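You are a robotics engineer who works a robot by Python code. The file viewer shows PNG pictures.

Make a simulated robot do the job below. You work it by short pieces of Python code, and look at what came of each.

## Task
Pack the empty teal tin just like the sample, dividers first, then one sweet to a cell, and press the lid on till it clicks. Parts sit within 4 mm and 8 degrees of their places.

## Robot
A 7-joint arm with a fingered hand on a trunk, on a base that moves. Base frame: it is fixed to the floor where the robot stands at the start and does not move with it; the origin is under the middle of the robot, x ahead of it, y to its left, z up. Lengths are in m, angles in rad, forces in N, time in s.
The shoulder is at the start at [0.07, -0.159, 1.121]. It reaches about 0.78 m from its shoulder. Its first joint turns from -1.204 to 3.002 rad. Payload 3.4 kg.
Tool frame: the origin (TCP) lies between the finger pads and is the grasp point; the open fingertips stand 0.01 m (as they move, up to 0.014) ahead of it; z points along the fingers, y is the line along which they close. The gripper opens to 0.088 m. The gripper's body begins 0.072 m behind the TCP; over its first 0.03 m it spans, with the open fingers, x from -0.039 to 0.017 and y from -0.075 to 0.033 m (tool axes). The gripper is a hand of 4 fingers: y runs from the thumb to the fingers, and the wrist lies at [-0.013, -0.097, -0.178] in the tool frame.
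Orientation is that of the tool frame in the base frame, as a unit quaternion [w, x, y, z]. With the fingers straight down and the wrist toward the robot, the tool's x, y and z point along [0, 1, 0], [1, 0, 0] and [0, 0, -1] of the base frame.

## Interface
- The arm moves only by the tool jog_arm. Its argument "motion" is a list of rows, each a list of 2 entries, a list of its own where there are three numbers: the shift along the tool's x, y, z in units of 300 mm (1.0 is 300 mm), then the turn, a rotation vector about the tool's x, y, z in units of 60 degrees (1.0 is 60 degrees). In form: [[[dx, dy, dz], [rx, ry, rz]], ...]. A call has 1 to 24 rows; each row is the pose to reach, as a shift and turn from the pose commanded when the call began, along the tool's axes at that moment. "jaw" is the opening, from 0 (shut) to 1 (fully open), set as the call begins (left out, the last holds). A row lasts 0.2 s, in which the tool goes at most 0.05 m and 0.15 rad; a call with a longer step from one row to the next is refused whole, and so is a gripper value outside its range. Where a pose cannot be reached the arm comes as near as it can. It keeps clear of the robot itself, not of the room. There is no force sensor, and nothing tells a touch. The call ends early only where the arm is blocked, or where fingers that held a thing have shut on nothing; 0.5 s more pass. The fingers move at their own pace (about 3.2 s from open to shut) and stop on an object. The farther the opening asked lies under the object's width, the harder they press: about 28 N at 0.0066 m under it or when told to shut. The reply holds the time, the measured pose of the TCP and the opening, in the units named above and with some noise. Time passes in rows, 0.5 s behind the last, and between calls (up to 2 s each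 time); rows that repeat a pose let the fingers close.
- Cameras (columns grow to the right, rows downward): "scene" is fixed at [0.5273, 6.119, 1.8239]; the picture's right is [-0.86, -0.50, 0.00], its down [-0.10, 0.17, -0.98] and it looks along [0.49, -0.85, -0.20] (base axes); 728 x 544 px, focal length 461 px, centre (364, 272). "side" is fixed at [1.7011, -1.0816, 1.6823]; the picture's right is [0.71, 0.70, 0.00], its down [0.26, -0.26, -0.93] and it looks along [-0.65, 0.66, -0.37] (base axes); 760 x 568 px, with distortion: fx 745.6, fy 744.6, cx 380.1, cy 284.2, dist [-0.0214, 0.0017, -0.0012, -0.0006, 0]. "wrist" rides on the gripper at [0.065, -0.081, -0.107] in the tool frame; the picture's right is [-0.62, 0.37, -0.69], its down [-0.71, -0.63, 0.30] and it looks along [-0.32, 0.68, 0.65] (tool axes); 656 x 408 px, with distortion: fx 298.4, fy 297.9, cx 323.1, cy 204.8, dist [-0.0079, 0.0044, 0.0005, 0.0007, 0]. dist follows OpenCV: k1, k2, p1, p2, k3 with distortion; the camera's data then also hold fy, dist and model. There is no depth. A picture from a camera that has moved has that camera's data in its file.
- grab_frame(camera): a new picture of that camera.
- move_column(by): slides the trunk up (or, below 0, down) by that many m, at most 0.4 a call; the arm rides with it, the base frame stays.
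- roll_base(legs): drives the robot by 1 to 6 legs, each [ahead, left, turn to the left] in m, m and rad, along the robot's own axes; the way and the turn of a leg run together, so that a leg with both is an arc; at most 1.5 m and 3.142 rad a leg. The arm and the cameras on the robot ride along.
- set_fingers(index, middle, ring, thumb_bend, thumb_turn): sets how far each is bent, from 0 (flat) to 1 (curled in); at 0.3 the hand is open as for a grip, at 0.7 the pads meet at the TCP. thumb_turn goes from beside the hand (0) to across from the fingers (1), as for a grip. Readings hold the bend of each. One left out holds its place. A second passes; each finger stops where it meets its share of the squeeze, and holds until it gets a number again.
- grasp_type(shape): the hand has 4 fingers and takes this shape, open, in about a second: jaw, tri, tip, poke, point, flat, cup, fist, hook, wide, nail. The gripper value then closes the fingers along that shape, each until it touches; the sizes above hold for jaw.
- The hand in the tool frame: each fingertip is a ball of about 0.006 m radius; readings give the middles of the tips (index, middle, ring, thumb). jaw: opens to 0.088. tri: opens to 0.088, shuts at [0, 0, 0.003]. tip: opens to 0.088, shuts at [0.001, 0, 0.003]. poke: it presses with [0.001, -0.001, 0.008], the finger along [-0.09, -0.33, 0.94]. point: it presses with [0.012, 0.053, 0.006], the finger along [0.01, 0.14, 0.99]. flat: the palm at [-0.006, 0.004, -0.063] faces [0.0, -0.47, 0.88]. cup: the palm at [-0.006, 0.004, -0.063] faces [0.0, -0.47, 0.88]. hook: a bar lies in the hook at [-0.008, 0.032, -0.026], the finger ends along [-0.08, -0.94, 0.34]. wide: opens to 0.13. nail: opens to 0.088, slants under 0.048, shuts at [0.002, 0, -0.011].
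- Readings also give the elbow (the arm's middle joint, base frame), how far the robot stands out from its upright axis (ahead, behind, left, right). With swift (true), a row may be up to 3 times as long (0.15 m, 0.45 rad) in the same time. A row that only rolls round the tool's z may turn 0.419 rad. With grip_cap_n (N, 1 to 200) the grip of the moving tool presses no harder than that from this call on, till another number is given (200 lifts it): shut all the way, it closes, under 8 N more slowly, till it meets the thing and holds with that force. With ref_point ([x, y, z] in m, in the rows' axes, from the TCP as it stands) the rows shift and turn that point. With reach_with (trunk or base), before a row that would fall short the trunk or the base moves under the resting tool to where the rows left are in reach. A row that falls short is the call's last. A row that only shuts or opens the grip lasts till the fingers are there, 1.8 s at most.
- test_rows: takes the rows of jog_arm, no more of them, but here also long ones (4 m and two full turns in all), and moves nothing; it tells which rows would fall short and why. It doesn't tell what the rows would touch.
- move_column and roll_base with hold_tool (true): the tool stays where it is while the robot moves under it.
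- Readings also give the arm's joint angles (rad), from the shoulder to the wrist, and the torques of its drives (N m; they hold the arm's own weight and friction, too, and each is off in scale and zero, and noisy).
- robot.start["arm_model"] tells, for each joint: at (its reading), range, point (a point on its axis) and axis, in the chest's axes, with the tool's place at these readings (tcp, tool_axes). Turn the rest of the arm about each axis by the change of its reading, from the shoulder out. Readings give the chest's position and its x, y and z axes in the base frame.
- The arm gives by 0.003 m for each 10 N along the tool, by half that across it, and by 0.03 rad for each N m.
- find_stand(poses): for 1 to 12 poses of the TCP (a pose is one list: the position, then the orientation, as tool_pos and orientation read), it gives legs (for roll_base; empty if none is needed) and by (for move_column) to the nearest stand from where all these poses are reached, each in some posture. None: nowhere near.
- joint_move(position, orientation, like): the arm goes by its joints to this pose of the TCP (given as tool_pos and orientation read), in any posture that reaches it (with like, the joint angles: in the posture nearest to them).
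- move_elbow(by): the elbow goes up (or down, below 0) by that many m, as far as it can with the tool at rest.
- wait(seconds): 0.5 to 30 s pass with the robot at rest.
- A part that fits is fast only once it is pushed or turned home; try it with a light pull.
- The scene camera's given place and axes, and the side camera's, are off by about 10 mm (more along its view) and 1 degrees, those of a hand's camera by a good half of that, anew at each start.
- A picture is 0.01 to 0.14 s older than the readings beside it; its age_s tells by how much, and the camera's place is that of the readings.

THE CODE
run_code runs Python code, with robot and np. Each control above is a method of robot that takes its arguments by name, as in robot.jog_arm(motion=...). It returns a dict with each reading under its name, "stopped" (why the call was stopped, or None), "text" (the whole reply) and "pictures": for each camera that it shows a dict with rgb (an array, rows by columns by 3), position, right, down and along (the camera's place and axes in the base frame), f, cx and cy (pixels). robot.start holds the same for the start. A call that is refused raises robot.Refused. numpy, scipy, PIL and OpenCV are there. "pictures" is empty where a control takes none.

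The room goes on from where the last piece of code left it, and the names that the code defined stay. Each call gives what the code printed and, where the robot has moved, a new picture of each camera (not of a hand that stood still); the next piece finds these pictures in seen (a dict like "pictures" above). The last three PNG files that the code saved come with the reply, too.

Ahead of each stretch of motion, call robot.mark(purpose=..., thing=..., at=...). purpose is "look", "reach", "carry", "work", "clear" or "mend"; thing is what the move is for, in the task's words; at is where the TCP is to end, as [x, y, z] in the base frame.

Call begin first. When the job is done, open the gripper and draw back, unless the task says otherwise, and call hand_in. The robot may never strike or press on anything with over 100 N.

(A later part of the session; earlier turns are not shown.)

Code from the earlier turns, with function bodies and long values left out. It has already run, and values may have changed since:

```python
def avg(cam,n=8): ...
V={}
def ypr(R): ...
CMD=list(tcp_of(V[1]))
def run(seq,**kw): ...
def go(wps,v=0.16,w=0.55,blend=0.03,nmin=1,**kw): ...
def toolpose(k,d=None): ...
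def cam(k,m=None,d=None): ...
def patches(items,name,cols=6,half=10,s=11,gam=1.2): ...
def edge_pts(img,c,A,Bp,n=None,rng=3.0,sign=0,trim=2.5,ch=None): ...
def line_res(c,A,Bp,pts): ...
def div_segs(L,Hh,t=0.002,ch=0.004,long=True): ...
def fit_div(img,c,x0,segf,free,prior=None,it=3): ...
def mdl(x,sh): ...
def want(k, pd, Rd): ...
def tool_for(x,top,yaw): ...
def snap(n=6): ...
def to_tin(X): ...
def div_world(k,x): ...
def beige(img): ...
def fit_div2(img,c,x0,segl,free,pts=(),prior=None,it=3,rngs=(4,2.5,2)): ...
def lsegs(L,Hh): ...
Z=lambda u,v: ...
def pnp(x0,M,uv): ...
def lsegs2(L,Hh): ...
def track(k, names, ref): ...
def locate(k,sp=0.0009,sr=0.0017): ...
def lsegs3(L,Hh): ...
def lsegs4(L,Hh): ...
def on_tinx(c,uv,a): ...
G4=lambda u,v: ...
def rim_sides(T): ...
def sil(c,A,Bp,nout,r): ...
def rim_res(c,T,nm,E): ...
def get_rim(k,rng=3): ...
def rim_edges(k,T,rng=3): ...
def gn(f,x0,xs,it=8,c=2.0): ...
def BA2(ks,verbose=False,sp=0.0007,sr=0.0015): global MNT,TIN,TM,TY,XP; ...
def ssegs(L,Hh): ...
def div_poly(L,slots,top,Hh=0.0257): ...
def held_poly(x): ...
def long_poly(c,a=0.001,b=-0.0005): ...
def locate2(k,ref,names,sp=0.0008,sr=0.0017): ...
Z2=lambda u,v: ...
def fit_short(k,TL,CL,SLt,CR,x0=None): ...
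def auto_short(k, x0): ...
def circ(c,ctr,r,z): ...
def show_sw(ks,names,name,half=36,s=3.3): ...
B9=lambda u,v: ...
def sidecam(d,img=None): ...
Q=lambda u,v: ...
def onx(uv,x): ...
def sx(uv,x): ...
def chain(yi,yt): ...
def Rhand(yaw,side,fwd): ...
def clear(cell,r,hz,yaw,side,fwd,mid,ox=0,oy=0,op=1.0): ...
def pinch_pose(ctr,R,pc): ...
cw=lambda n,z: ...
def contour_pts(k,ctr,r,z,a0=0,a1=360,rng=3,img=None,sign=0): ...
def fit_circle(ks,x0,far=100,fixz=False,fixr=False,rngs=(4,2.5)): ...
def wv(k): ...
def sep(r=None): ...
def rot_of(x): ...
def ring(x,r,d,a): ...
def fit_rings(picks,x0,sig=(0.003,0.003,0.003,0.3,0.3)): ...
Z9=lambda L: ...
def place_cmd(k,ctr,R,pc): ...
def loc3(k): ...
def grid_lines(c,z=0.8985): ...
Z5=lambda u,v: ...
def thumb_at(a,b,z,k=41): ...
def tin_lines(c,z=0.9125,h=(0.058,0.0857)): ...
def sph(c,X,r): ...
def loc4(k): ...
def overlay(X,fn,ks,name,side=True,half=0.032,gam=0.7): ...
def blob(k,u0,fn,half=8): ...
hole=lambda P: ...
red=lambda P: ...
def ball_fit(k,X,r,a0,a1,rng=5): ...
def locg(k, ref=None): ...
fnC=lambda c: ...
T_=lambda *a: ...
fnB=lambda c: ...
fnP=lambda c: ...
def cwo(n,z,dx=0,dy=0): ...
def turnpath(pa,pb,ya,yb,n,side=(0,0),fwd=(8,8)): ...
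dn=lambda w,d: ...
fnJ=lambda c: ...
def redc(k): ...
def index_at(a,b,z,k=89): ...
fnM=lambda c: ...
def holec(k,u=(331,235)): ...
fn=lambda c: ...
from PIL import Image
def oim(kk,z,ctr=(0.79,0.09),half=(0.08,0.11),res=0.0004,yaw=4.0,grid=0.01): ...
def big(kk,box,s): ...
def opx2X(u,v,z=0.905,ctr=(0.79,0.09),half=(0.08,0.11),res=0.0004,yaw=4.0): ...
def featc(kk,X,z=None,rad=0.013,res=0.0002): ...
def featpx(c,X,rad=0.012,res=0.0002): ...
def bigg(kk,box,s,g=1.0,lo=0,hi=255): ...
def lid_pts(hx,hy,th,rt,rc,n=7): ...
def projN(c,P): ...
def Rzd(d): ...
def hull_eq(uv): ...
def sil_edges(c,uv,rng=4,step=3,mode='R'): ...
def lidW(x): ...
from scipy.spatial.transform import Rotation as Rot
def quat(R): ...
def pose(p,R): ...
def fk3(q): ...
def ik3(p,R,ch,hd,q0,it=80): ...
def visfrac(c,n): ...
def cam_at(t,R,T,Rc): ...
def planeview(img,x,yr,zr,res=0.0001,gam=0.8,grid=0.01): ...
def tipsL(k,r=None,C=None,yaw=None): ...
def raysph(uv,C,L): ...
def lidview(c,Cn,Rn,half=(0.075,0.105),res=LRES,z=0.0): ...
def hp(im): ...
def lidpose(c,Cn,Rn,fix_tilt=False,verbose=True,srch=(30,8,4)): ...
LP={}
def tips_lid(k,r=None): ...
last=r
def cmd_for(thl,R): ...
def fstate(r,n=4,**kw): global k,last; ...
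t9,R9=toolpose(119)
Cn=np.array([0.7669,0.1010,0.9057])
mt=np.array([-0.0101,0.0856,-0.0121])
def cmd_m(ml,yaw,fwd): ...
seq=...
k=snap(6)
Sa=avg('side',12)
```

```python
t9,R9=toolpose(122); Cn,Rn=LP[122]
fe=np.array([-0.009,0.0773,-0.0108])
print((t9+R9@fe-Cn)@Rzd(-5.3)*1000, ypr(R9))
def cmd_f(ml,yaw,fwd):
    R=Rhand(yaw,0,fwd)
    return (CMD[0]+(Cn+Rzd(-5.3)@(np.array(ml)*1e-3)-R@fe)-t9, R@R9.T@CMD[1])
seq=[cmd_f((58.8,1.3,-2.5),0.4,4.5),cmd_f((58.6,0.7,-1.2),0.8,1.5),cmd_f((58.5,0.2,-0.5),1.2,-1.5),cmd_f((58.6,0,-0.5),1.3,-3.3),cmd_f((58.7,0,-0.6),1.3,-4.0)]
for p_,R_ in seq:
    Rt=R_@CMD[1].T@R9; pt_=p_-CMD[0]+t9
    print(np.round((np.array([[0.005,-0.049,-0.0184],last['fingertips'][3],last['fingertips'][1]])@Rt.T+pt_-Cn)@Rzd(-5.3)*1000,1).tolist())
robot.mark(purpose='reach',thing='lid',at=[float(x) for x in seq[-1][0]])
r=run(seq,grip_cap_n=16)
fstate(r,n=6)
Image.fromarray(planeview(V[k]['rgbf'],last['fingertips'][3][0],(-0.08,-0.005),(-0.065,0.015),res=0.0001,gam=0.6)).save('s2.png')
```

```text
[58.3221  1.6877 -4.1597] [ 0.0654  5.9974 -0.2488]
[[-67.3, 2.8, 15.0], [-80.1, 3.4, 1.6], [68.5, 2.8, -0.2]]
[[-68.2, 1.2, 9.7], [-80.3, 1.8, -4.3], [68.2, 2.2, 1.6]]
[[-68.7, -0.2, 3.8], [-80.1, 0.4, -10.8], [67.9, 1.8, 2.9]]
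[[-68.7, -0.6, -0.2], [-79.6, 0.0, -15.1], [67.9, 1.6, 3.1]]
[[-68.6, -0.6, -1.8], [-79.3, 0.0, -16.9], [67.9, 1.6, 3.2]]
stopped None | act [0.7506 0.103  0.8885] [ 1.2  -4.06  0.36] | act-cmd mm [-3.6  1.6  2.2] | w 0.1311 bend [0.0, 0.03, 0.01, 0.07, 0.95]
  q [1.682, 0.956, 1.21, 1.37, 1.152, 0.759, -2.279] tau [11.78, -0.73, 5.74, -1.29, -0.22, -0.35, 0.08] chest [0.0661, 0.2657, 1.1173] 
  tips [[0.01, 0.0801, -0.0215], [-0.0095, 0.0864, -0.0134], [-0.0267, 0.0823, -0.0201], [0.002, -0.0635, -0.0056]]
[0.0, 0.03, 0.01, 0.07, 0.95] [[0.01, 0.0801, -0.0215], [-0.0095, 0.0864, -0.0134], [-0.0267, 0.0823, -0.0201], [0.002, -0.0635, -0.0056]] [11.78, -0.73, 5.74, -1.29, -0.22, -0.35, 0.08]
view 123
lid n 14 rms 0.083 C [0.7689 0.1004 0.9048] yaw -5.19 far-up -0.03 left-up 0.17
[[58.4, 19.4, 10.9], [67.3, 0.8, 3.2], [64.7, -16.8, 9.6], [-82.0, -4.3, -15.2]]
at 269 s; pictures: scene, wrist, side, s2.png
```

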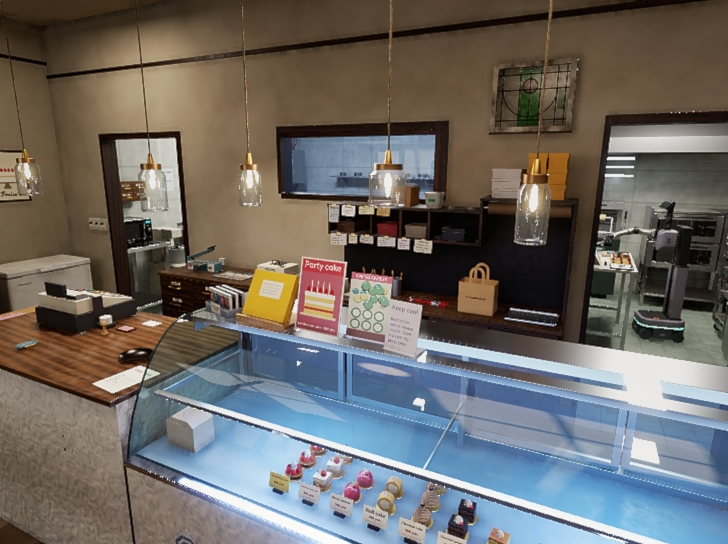

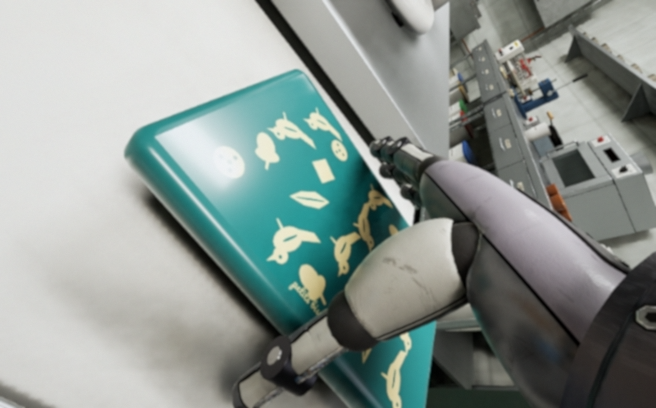

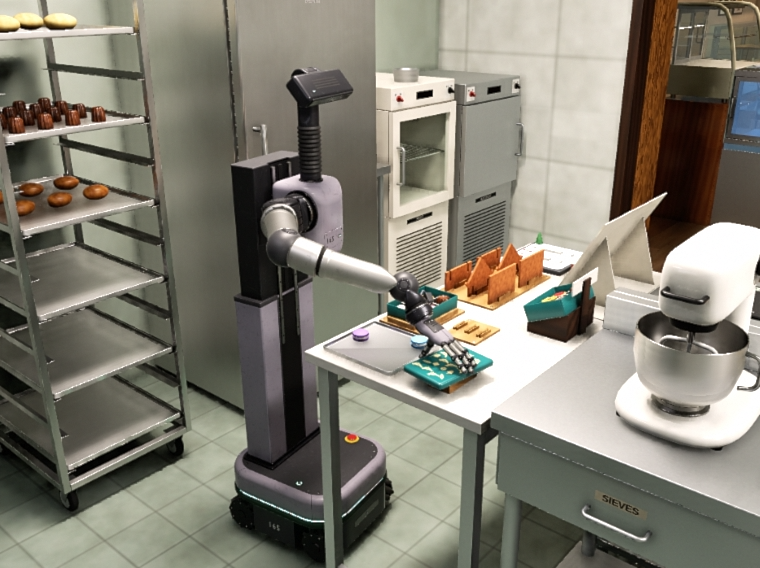

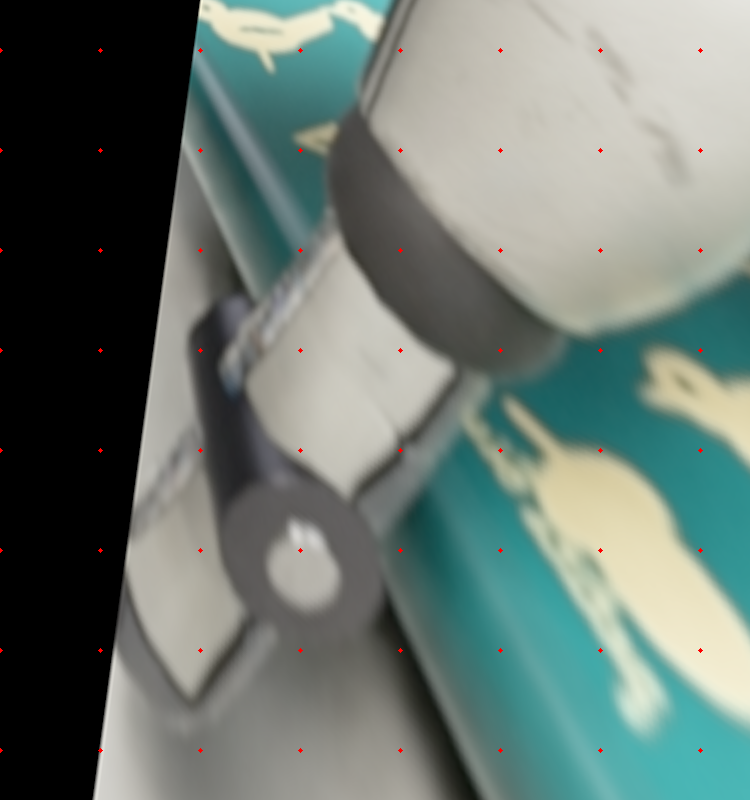

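```python
piv=np.array([0.0,0.016,-0.015])
Rn_=CMD[1]@Rot.from_rotvec([np.radians(1.5),0,0]).as_matrix()
pn=CMD[0]+CMD[1]@piv-Rn_@piv+np.array([0,0.001,0])
r=go([(pn,Rn_)],v=0.03,w=0.2,nmin=1)
fstate(robot.set_fingers(middle=0.055,thumb_bend=0.23),n=6)
print(toolpose(k)[0]-CMD[0])
Image.fromarray(planeview(V[k]['rgbf'],last['fingertips'][3][0],(-0.08,-0.005),(-0.065,0.015),res=0.0001,gam=0.6)).save('s2.png')
Sa=avg('side',12)
Image.fromarray(np.clip(Sa['rgbf'],0,255).astype(np.uint8)).crop((395,290,515,400)).resize((1200,1100),Image.BICUBIC).save('s.png')
```

```text
stopped None | act [0.751  0.1043 0.8903] [ 1.08 -2.8   0.31] | act-cmd mm [-2.8  1.9  3.5] | w 0.1311 bend [0.0, 0.03, 0.01, 0.07, 0.95]
  q [1.684, 0.942, 1.211, 1.346, 1.194, 0.775, -2.314] tau [11.85, -1.63, 5.68, -1.89, -0.11, -0.21, -0.03] chest [0.0662, 0.2658, 1.1173] 
  tips [[0.01, 0.0801, -0.0215], [-0.0095, 0.0864, -0.0134], [-0.0267, 0.0823, -0.0201], [0.002, -0.0635, -0.0056]]
[0.0, 0.04, 0.01, 0.23, 0.99] [[0.01, 0.0801, -0.0215], [-0.0087, 0.0853, -0.012], [-0.0267, 0.0823, -0.0201], [0.0031, -0.0541, -0.0011]] [11.25, -1.11, 4.72, -1.1, -0.02, -0.23, 0.09]
view 124
lid n 14 rms 0.059 C [0.7716 0.1027 0.9044] yaw -5.97 far-up -0.10 left-up 0.16
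[[55.9, 20.1, 11.4], [63.9, 2.3, 2.2], [62.8, -16.0, 10.1], [-75.1, -3.4, -16.1]]
[-0.0032  0.0029  0.0034]
at 271 s; pictures: scene, wrist, side, s2.png, s.png
```

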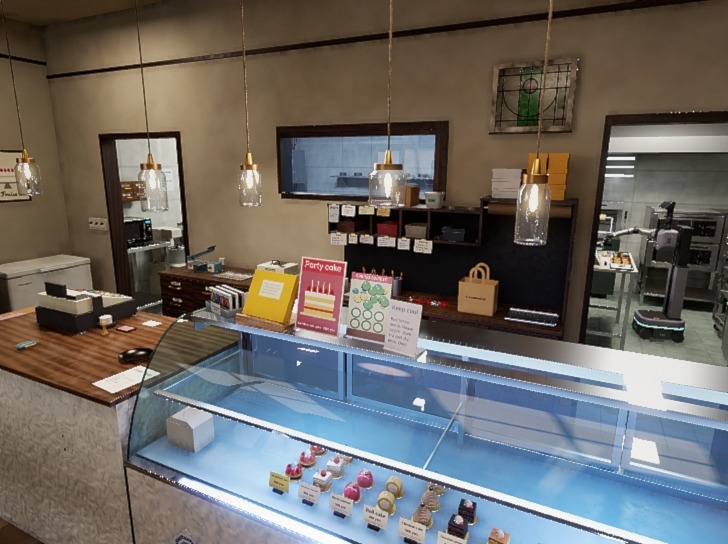

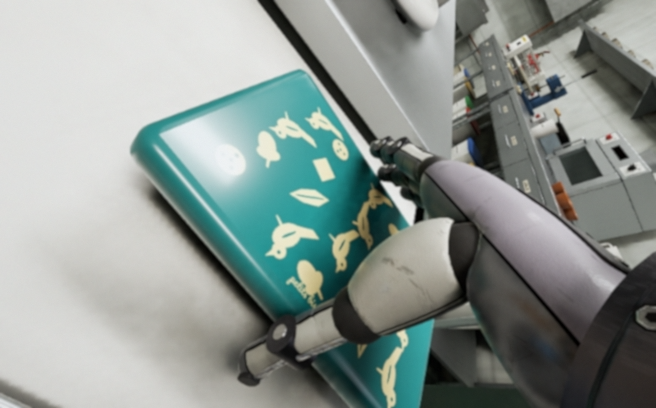

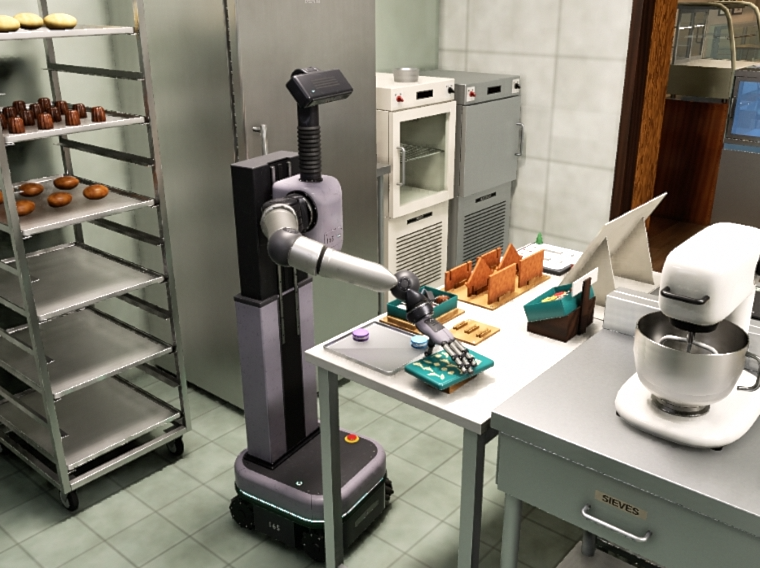

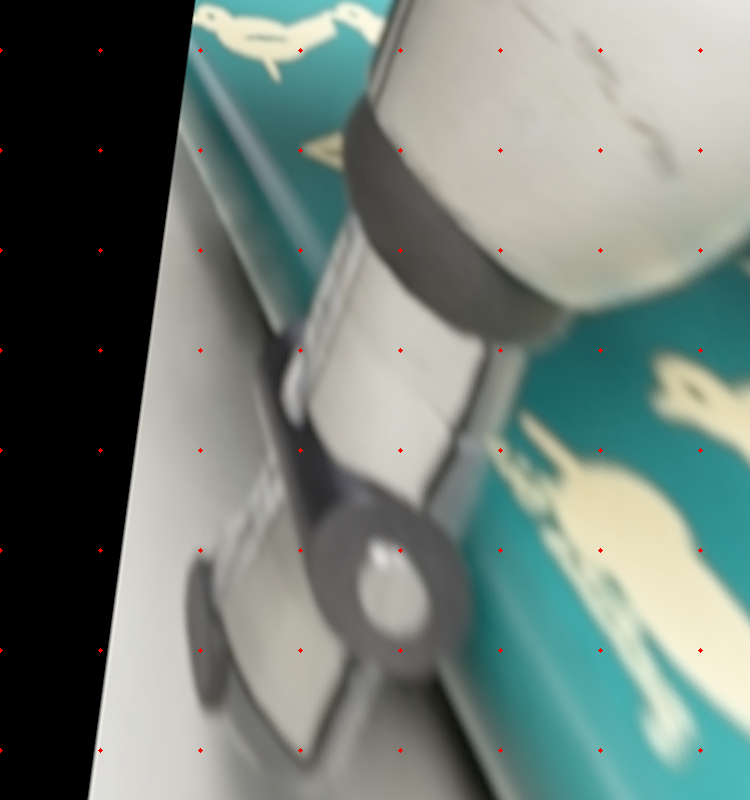

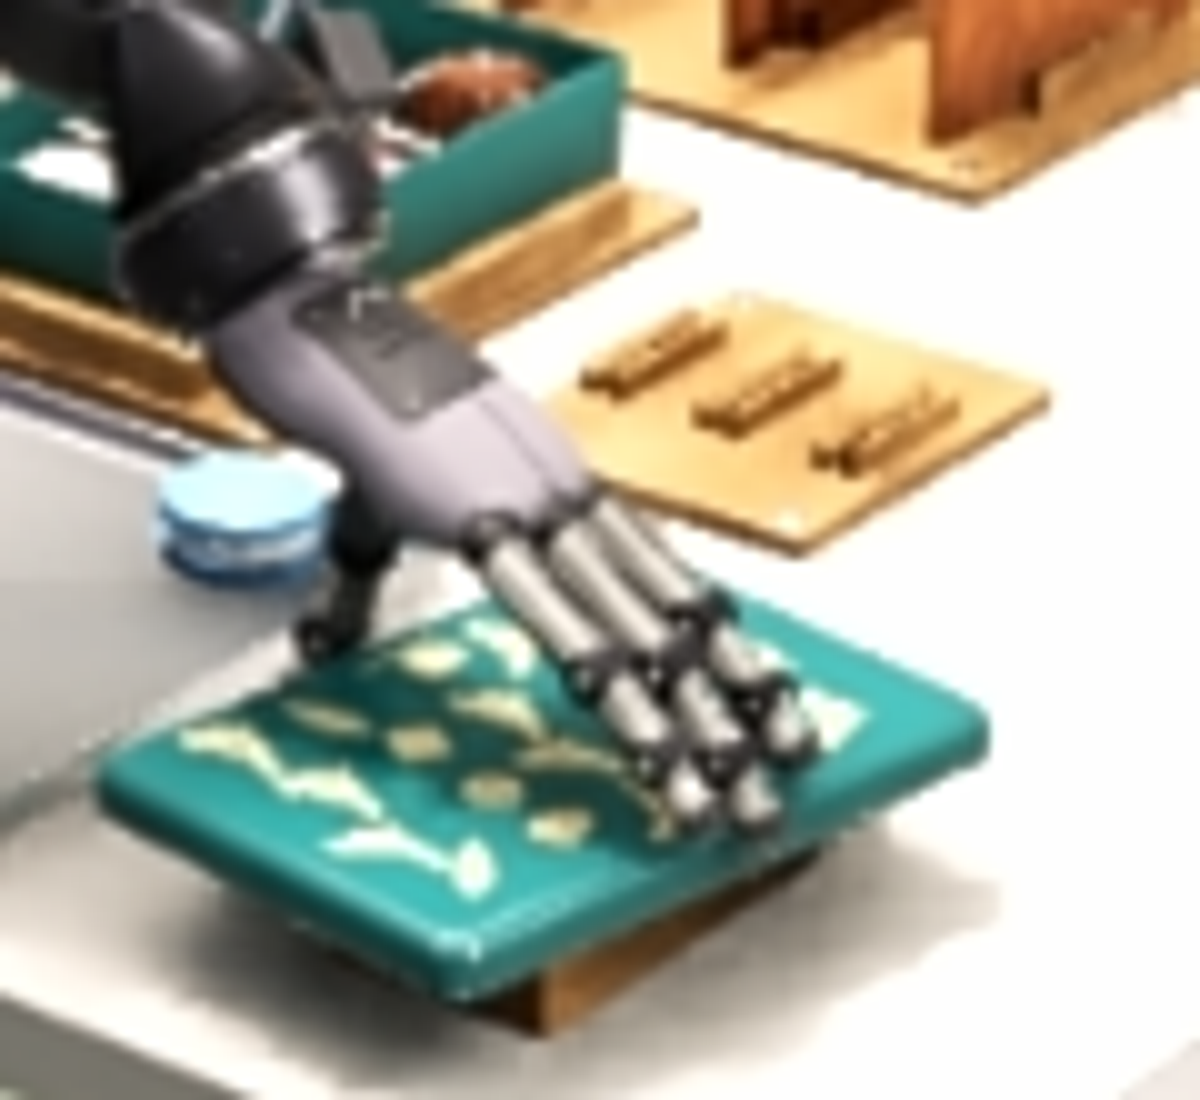

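```python
fstate(robot.set_fingers(middle=0.13,thumb_bend=0.17),n=6)
print(toolpose(k)[0]-CMD[0])
Image.fromarray(planeview(V[k]['rgbf'],last['fingertips'][3][0],(-0.08,-0.005),(-0.065,0.015),res=0.0001,gam=0.6)).save('s2.png')
Sa=avg('side',12)
Image.fromarray(np.clip(Sa['rgbf'],0,255).astype(np.uint8)).crop((395,290,515,400)).resize((1200,1100),Image.BICUBIC).save('s.png')
```

```text
[0.0, 0.07, 0.01, 0.2, 0.96] [[0.01, 0.0801, -0.0215], [-0.0104, 0.0814, -0.0094], [-0.0267, 0.0823, -0.0201], [0.0074, -0.0569, -0.0011]] [10.1, -1.02, 3.91, -2.01, -0.06, 0.09, -0.05]
view 125
lid n 12 rms 0.042 C [0.7654 0.1041 0.9053] yaw -8.12 far-up 0.40 left-up 0.27
[[60.0, 21.1, 12.5], [65.0, 1.2, 0.5], [68.1, -14.8, 11.3], [-73.9, -3.5, -13.4]]
[-0.005   0.0025  0.0063]
at 272 s; pictures: scene, wrist, side, s2.png, s.png
```

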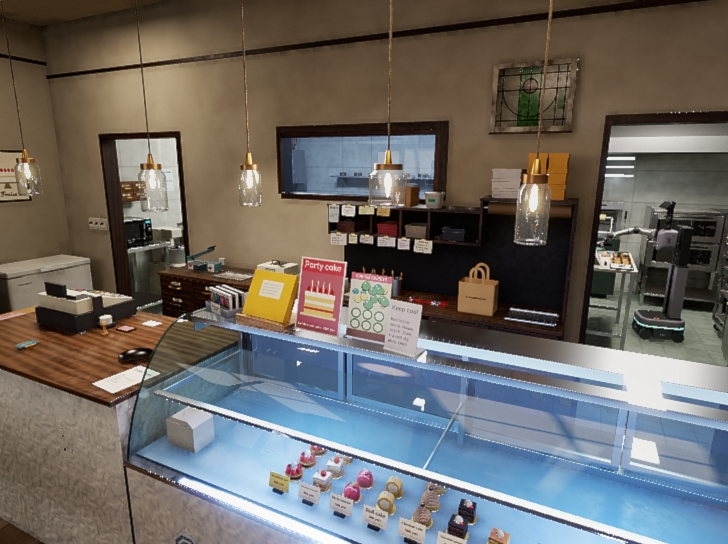

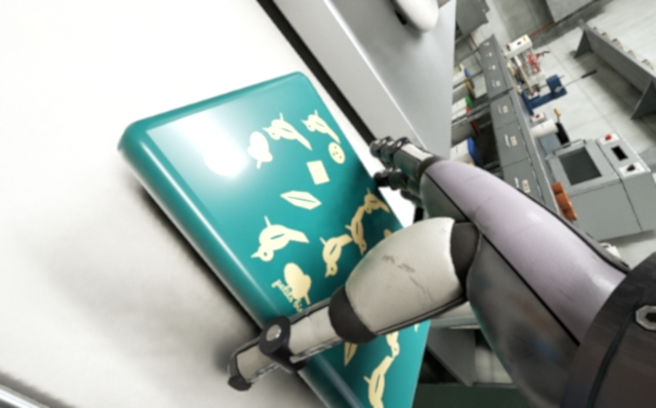

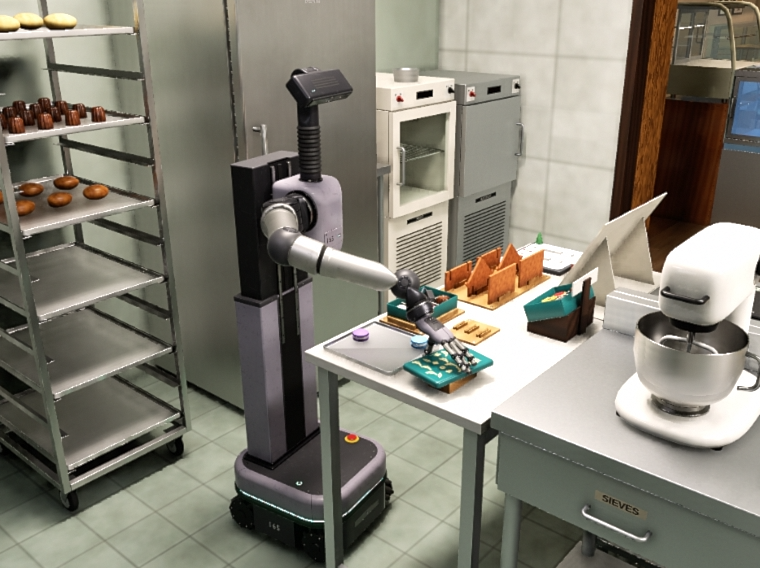

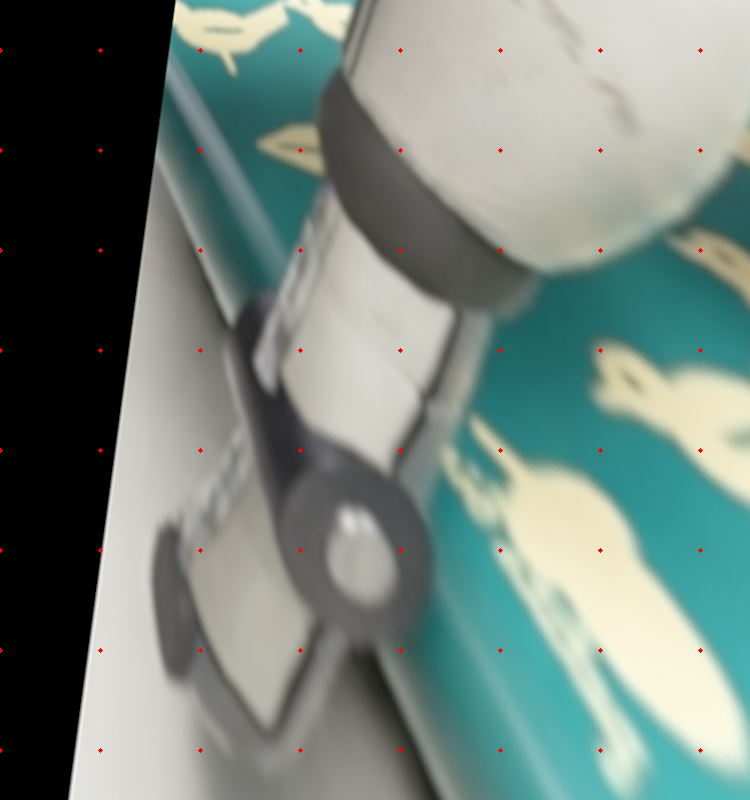

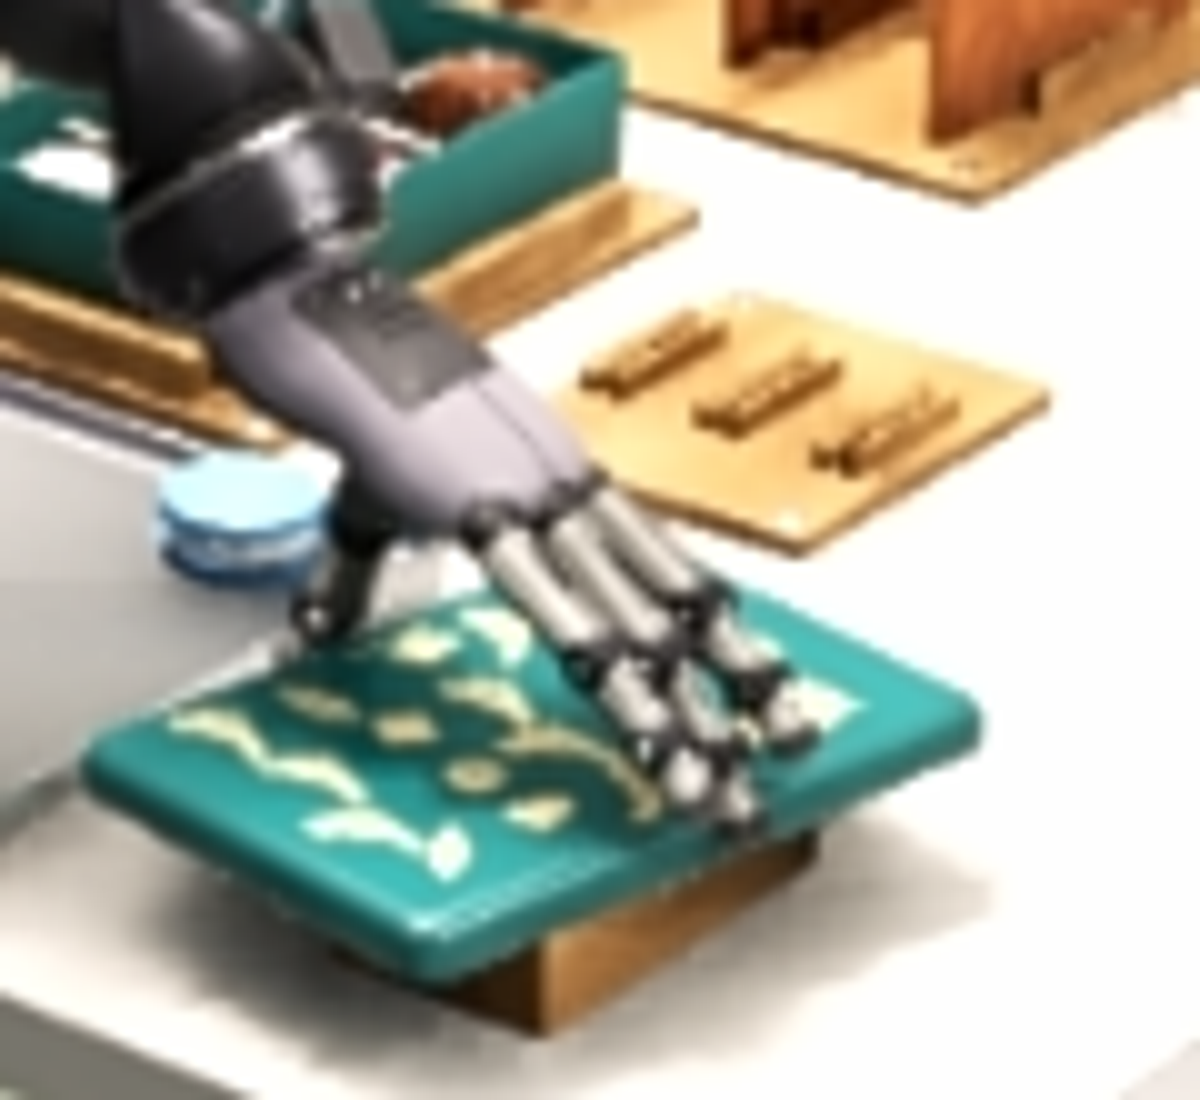

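```python
robot.mark(purpose='carry',thing='lid',at=[0.48,0.33,0.902])
seq=[(CMD[0]+np.array([dz*0.3,0,dz]),CMD[1].copy()) for dz in (0.0015,0.003,0.0045,0.0065,0.0085)]
r=run(seq)
fstate(r,n=6,srch=(34,20,8,4))
Image.fromarray(planeview(V[k]['rgbf'],last['fingertips'][3][0],(-0.08,-0.005),(-0.065,0.015),res=0.0001,gam=0.6)).save('s2.png')
Sa=avg('side',12)
Image.fromarray(np.clip(Sa['rgbf'],0,255).astype(np.uint8)).crop((395,290,515,400)).resize((1200,1100),Image.BICUBIC).save('s.png')
```

```text
stopped None | act [0.7529 0.1047 0.8975] [ 1.12 -2.7   0.06] | act-cmd mm [-3.5  2.3  2.3] | w 0.1337 bend [0.0, 0.12, 0.01, 0.07, 0.95]
  q [1.7, 0.939, 1.215, 1.339, 1.211, 0.791, -2.335] tau [10.95, -1.63, 4.95, -1.66, 0.11, 0.07, -0.03] chest [0.067, 0.2646, 1.1167] 
  tips [[0.01, 0.0801, -0.0215], [-0.0092, 0.0758, -0.0035], [-0.0267, 0.0823, -0.0201], [0.0107, -0.0661, -0.0081]]
[0.0, 0.12, 0.01, 0.07, 0.95] [[0.01, 0.0801, -0.0215], [-0.0092, 0.0758, -0.0035], [-0.0267, 0.0823, -0.0201], [0.0107, -0.0661, -0.0081]] [10.95, -1.63, 4.95, -1.66, 0.11, 0.07, -0.03]
view 126
Traceback (most recent call last):
  File "code188", line 4, in <module>
    fstate(r,n=6,srch=(34,20,8,4))
    ~~~~~~^^^^^^^^^^^^^^^^^^^^^^^^
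  File "code178", line 5, in fstate
    kp=max(LP); k=snap(n); LP[k]=lidpose(cam(k),*LP[kp],**kw); print(tips_lid(k).tolist())
                                 ~~~~~~~^^^^^^^^^^^^^^^^^^^^^
  File "code172", line 32, in lidpose
    s=least_squares(f,np.zeros(6),loss='soft_l1',f_scale=0.2,x_scale=[1e-3]*3+[1e-2]*3)
  File "code172", line 30, in f
    e=(projN(c,pts@Rr.T+Cn+x[:3])-ob).ravel()
               ~~~^~~~~
ValueError: matmul: Input operand 1 has a mismatch in its core dimension 0, with gufunc signature (n?,k),(k,m?)->(n?,m?) (size 3 is different from 0)
at 274 s; pictures: scene, wrist, side
```

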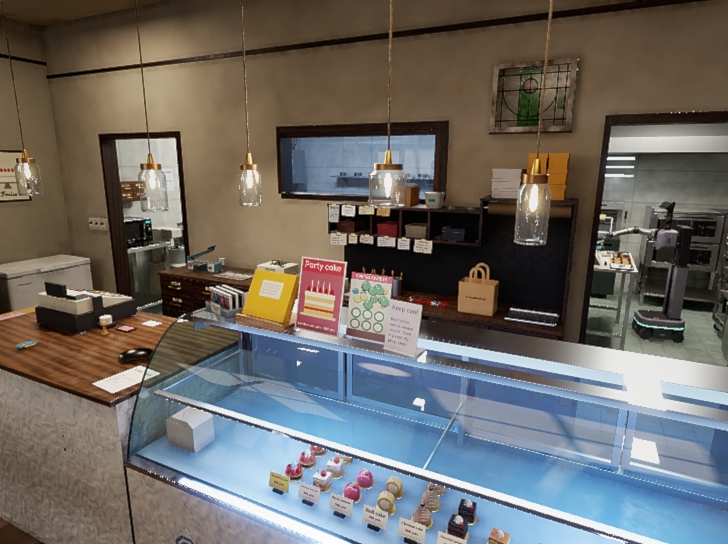

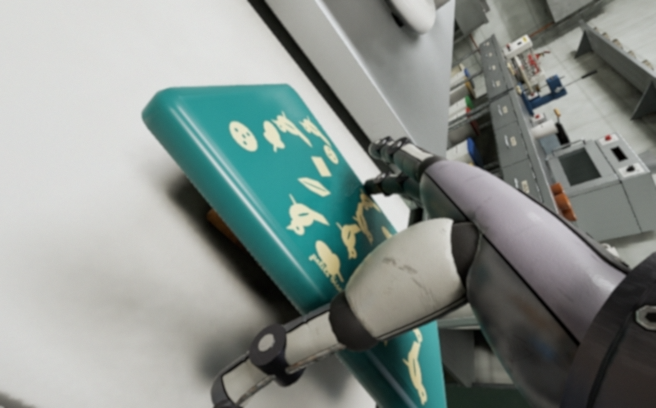

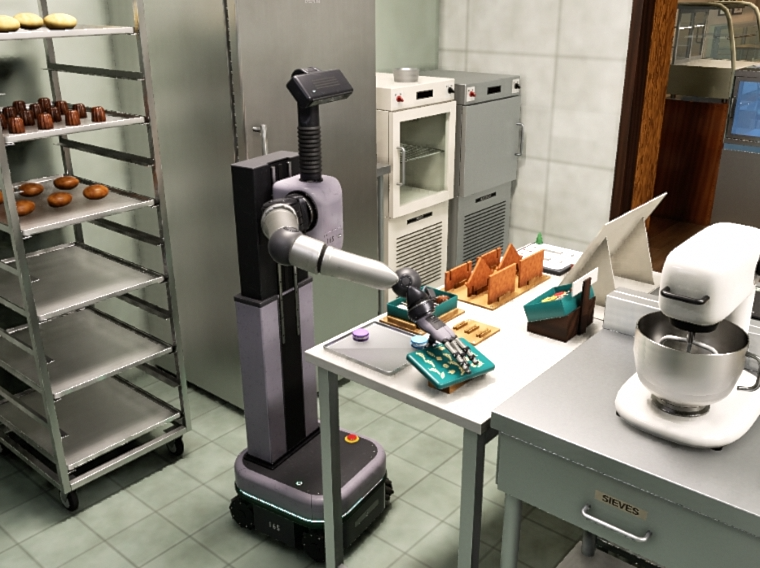

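```python
best=None
c=cam(126)
for tilt in (10,13,16):
  for dx in (0.006,0.014,0.02):
    for yw in (-8,-4):
        R0=Rzd(yw)@Rot.from_rotvec([0,np.radians(tilt),0]).as_matrix(); C0_=np.array([0.7654+dx,0.103,0.905+0.035*np.sin(np.radians(tilt))])
        try:
            best=lidpose(c,C0_,R0,srch=(34,20,8,4)); break
        except Exception as e: pass
    if best: break
  if best: break
LP[126]=best; print(tips_lid(126))
Sa=avg('side',12)
Image.fromarray(np.clip(Sa['rgbf'],0,255).astype(np.uint8)).crop((395,290,515,400)).resize((1200,1100),Image.BICUBIC).save('s.png')
bigg(126,(120,60,460,408),3,0.6).save('s2.png')
```

```text
lid n 9 rms 0.057 C [0.7752 0.1045 0.9144] yaw -9.18 far-up -14.86 left-up -2.98
[[ 49.8  19.5  23.1]
 [ 54.5   1.    4.5]
 [ 58.6 -16.2  22.2]
 [-83.4  -2.7 -34.5]]
at 274 s; pictures: s.png, s2.png
```

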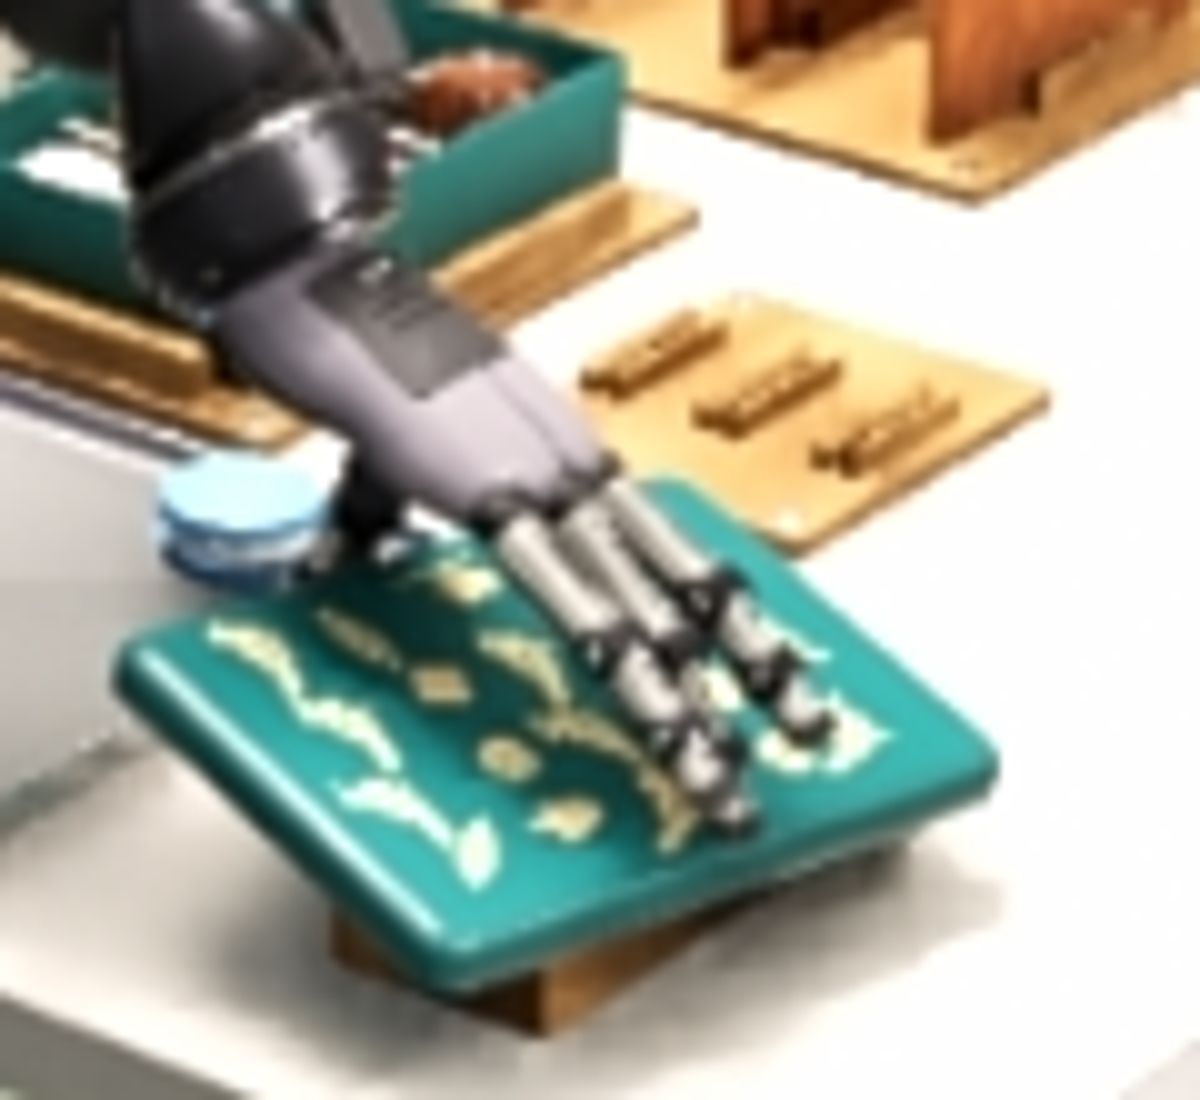

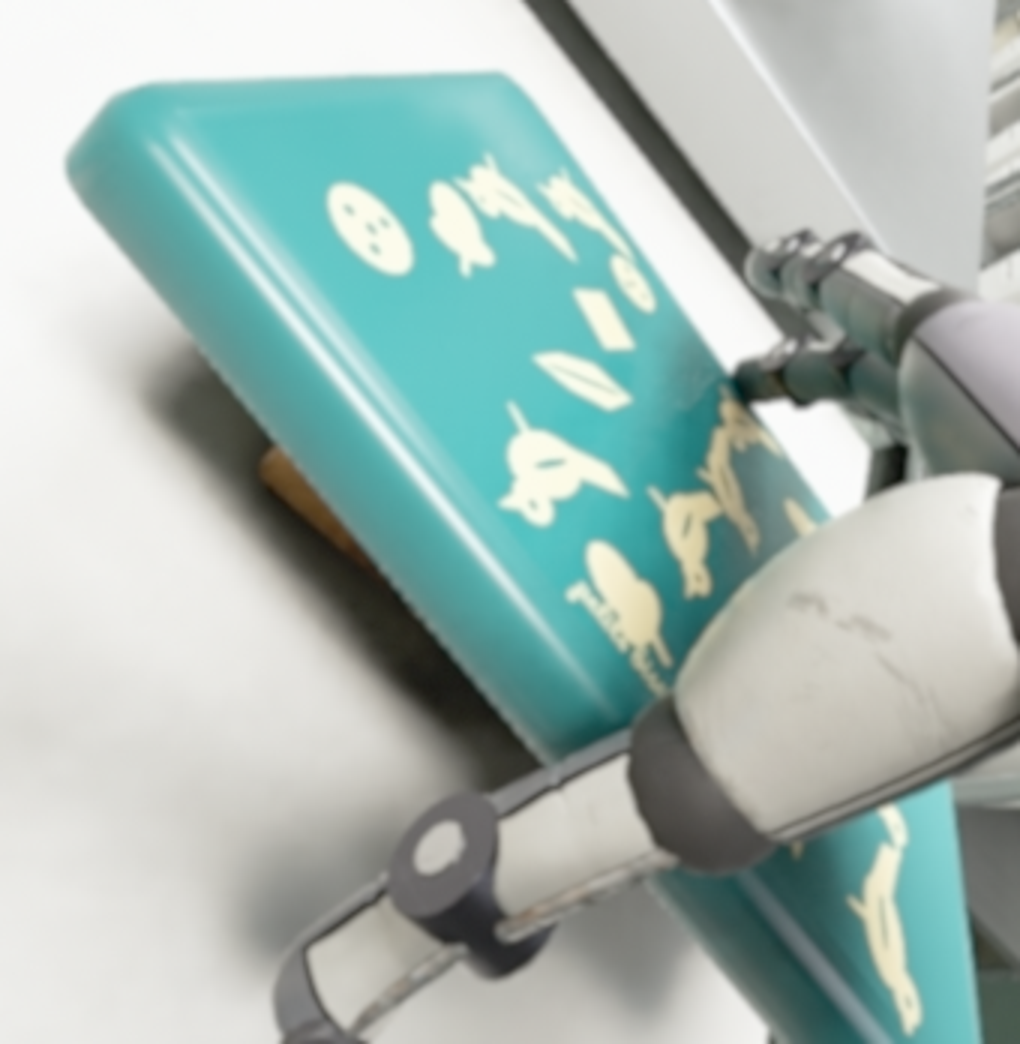

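```python
robot.mark(purpose='mend',thing='lid',at=[float(x) for x in CMD[0]])
r=robot.set_fingers(middle=0.01,thumb_bend=0.13); last=r
print(r['bend'],r['fingertips'],r['joint torques'])
k=snap(8)
def lidsearch(k,C,yaws,tilts=(0,),dxs=(0,0.007,-0.007,0.014),dzs=(0,)):
    c=cam(k)
    for tilt in tilts:
      for dz in dzs:
        for dx in dxs:
            for yw in yaws:
                try: return lidpose(c,np.array(C)+[dx,0,dz],Rzd(yw)@Rot.from_rotvec([0,np.radians(tilt),0]).as_matrix(),srch=(34,20,8,4))
                except Exception as e: pass
LP[k]=lidsearch(k,(0.774,0.104,0.905),(-9,-4),tilts=(0,7,14)); print(tips_lid(k)); print(toolpose(k)[0]-CMD[0])
Sa=avg('side',12)
Image.fromarray(np.clip(Sa['rgbf'],0,255).astype(np.uint8)).crop((395,290,515,400)).resize((1200,1100),Image.BICUBIC).save('s.png')
```

```text
[0.0, 0.0, 0.01, 0.22, 1.0] [[0.01, 0.0801, -0.0215], [-0.0092, 0.0892, -0.0162], [-0.0267, 0.0823, -0.0201], [-0.002, -0.0602, -0.0029]] [12.57, -1.68, 5.62, -1.77, -0.13, -0.27, 0.01]
view 127
lid n 14 rms 0.038 C [0.7735 0.1039 0.9046] yaw -8.05 far-up -0.12 left-up 0.14
[[ 54.4  20.3  17.3]
 [ 66.7   2.9  12.5]
 [ 62.5 -15.5  16.1]
 [-81.1 -13.9  -7.7]]
[-0.005   0.0023  0.0016]
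at 275 s; pictures: scene, wrist, side, s.png
```

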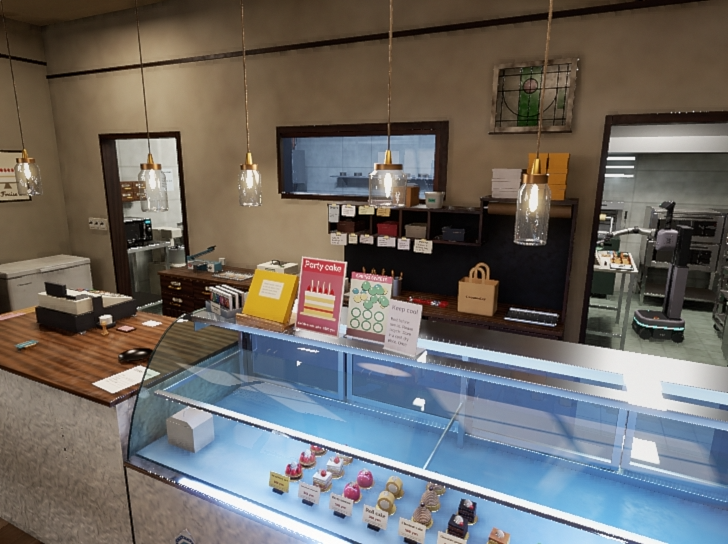

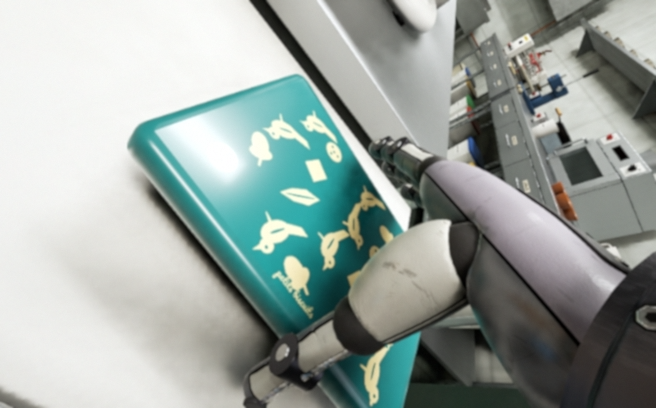

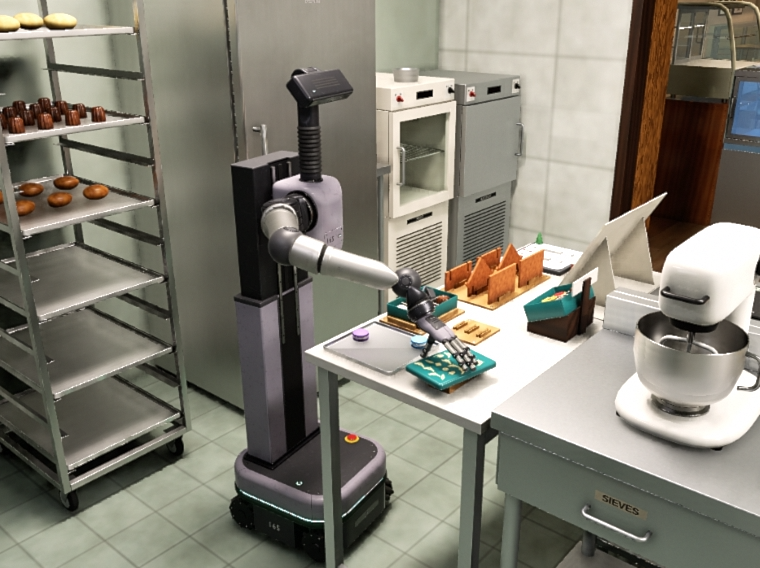

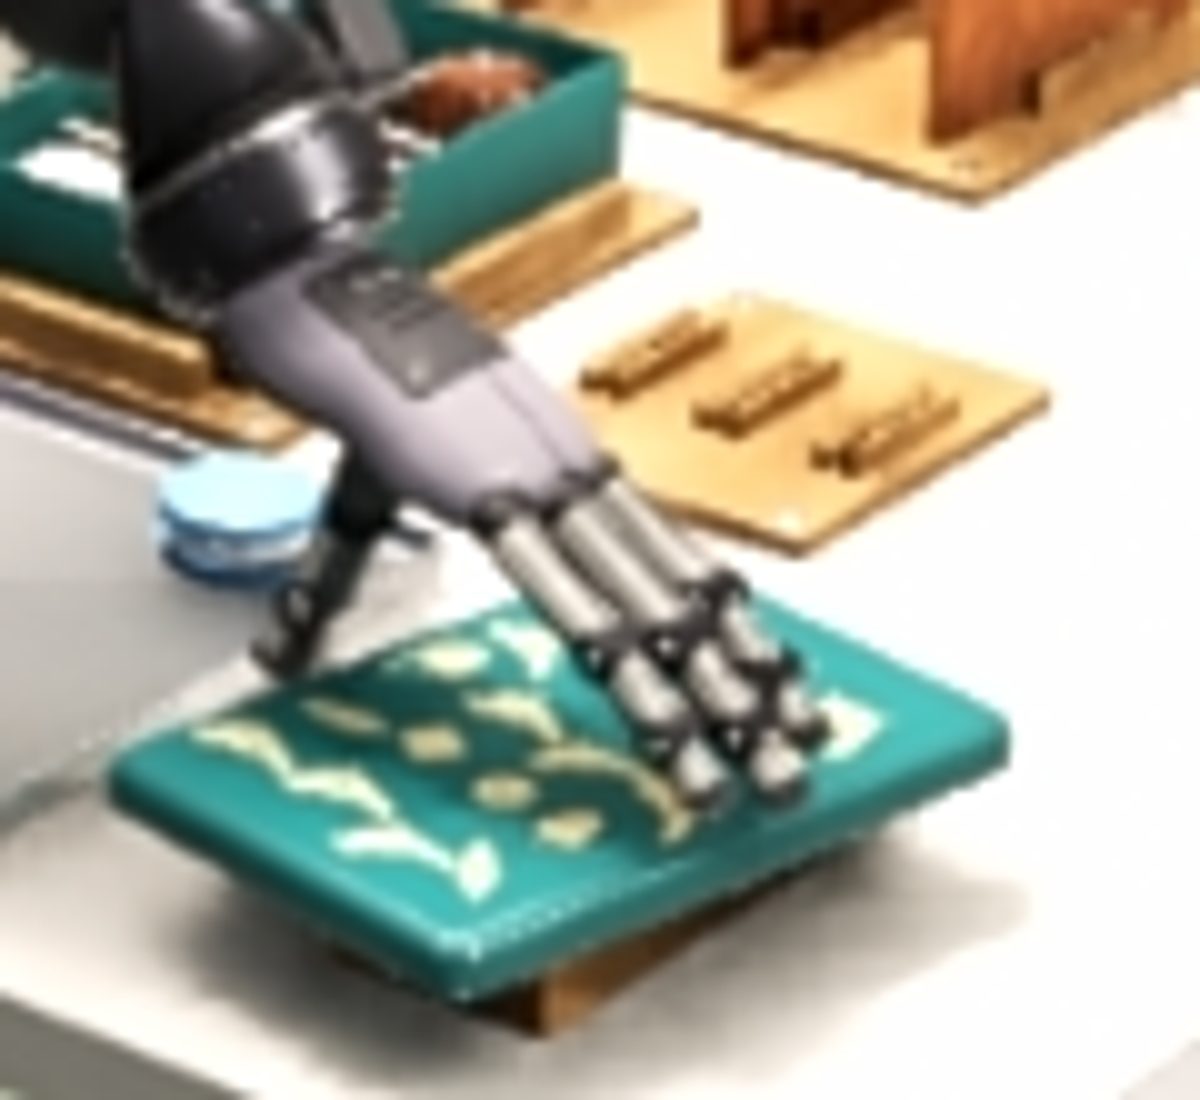

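```python
t9,R9=toolpose(127); Cn,Rn=LP[127]
mt=np.array([-0.0093,0.0828,-0.0103])
def cmd_m(ml,yaw,fwd):
    R=Rhand(yaw,0,fwd)
    return (CMD[0]+(Cn+Rzd(-8.05)@(np.array(ml)*1e-3)-R@mt)-t9, R@R9.T@CMD[1])
print((t9+R9@mt-Cn)@Rzd(-8.05)*1000, ypr(R9))
seq=[cmd_m((63.5,1.5,6.8),0.3,-2.4),cmd_m((67.5,0.7,4.5),-1.0,-2.0),cmd_m((69.3,0,1),-2,-1.85),cmd_m((69.8,0,-1.8),-2,-1.85),cmd_m((70,0,-3.2),-2,-1.85)]
for p_,R_ in seq:
    Rt=R_@CMD[1].T@R9; pt_=p_-CMD[0]+t9
    print(np.round((np.array([[0.003,-0.0505,-0.0185],mt])@Rt.T+pt_-Cn)@Rzd(-8.05)*1000,1).tolist())
robot.mark(purpose='reach',thing='lid',at=[float(x) for x in seq[-1][0]])
r=robot.set_fingers(middle=0.06); print(r['bend'],r['fingertips'])
r=run(seq,grip_cap_n=24)
fstate(r,n=6)
Image.fromarray(planeview(V[k]['rgbf'],last['fingertips'][3][0],(-0.08,-0.005),(-0.065,0.015),res=0.0001,gam=0.6)).save('s2.png')
```

```text
[60.6906  1.7413  6.1895] [-82.7254   2.7159 170.1005]
[[76.0, -132.0, 2.1], [63.5, 1.5, 6.8]]
[[76.8, -133.0, -1.1], [67.5, 0.7, 4.5]]
[[76.2, -133.8, -5.0], [69.3, 0.0, 1.0]]
[[76.7, -133.8, -7.8], [69.8, 0.0, -1.8]]
[[76.9, -133.8, -9.2], [70.0, 0.0, -3.2]]
[0.0, 0.06, 0.01, 0.2, 1.0] [[0.01, 0.0801, -0.0215], [-0.0091, 0.083, -0.0106], [-0.0267, 0.0823, -0.0201], [-0.0016, -0.0608, -0.0044]]
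Traceback (most recent call last):
  File "code191", line 13, in <module>
    r=run(seq,grip_cap_n=24)
  File "code10", line 39, in run
    r=robot.jog_arm(motion=rows_of(part),**kw)
Refused: row 1 steps farther than a row can; nothing moved
at 276 s; pictures: scene, wrist, side
```

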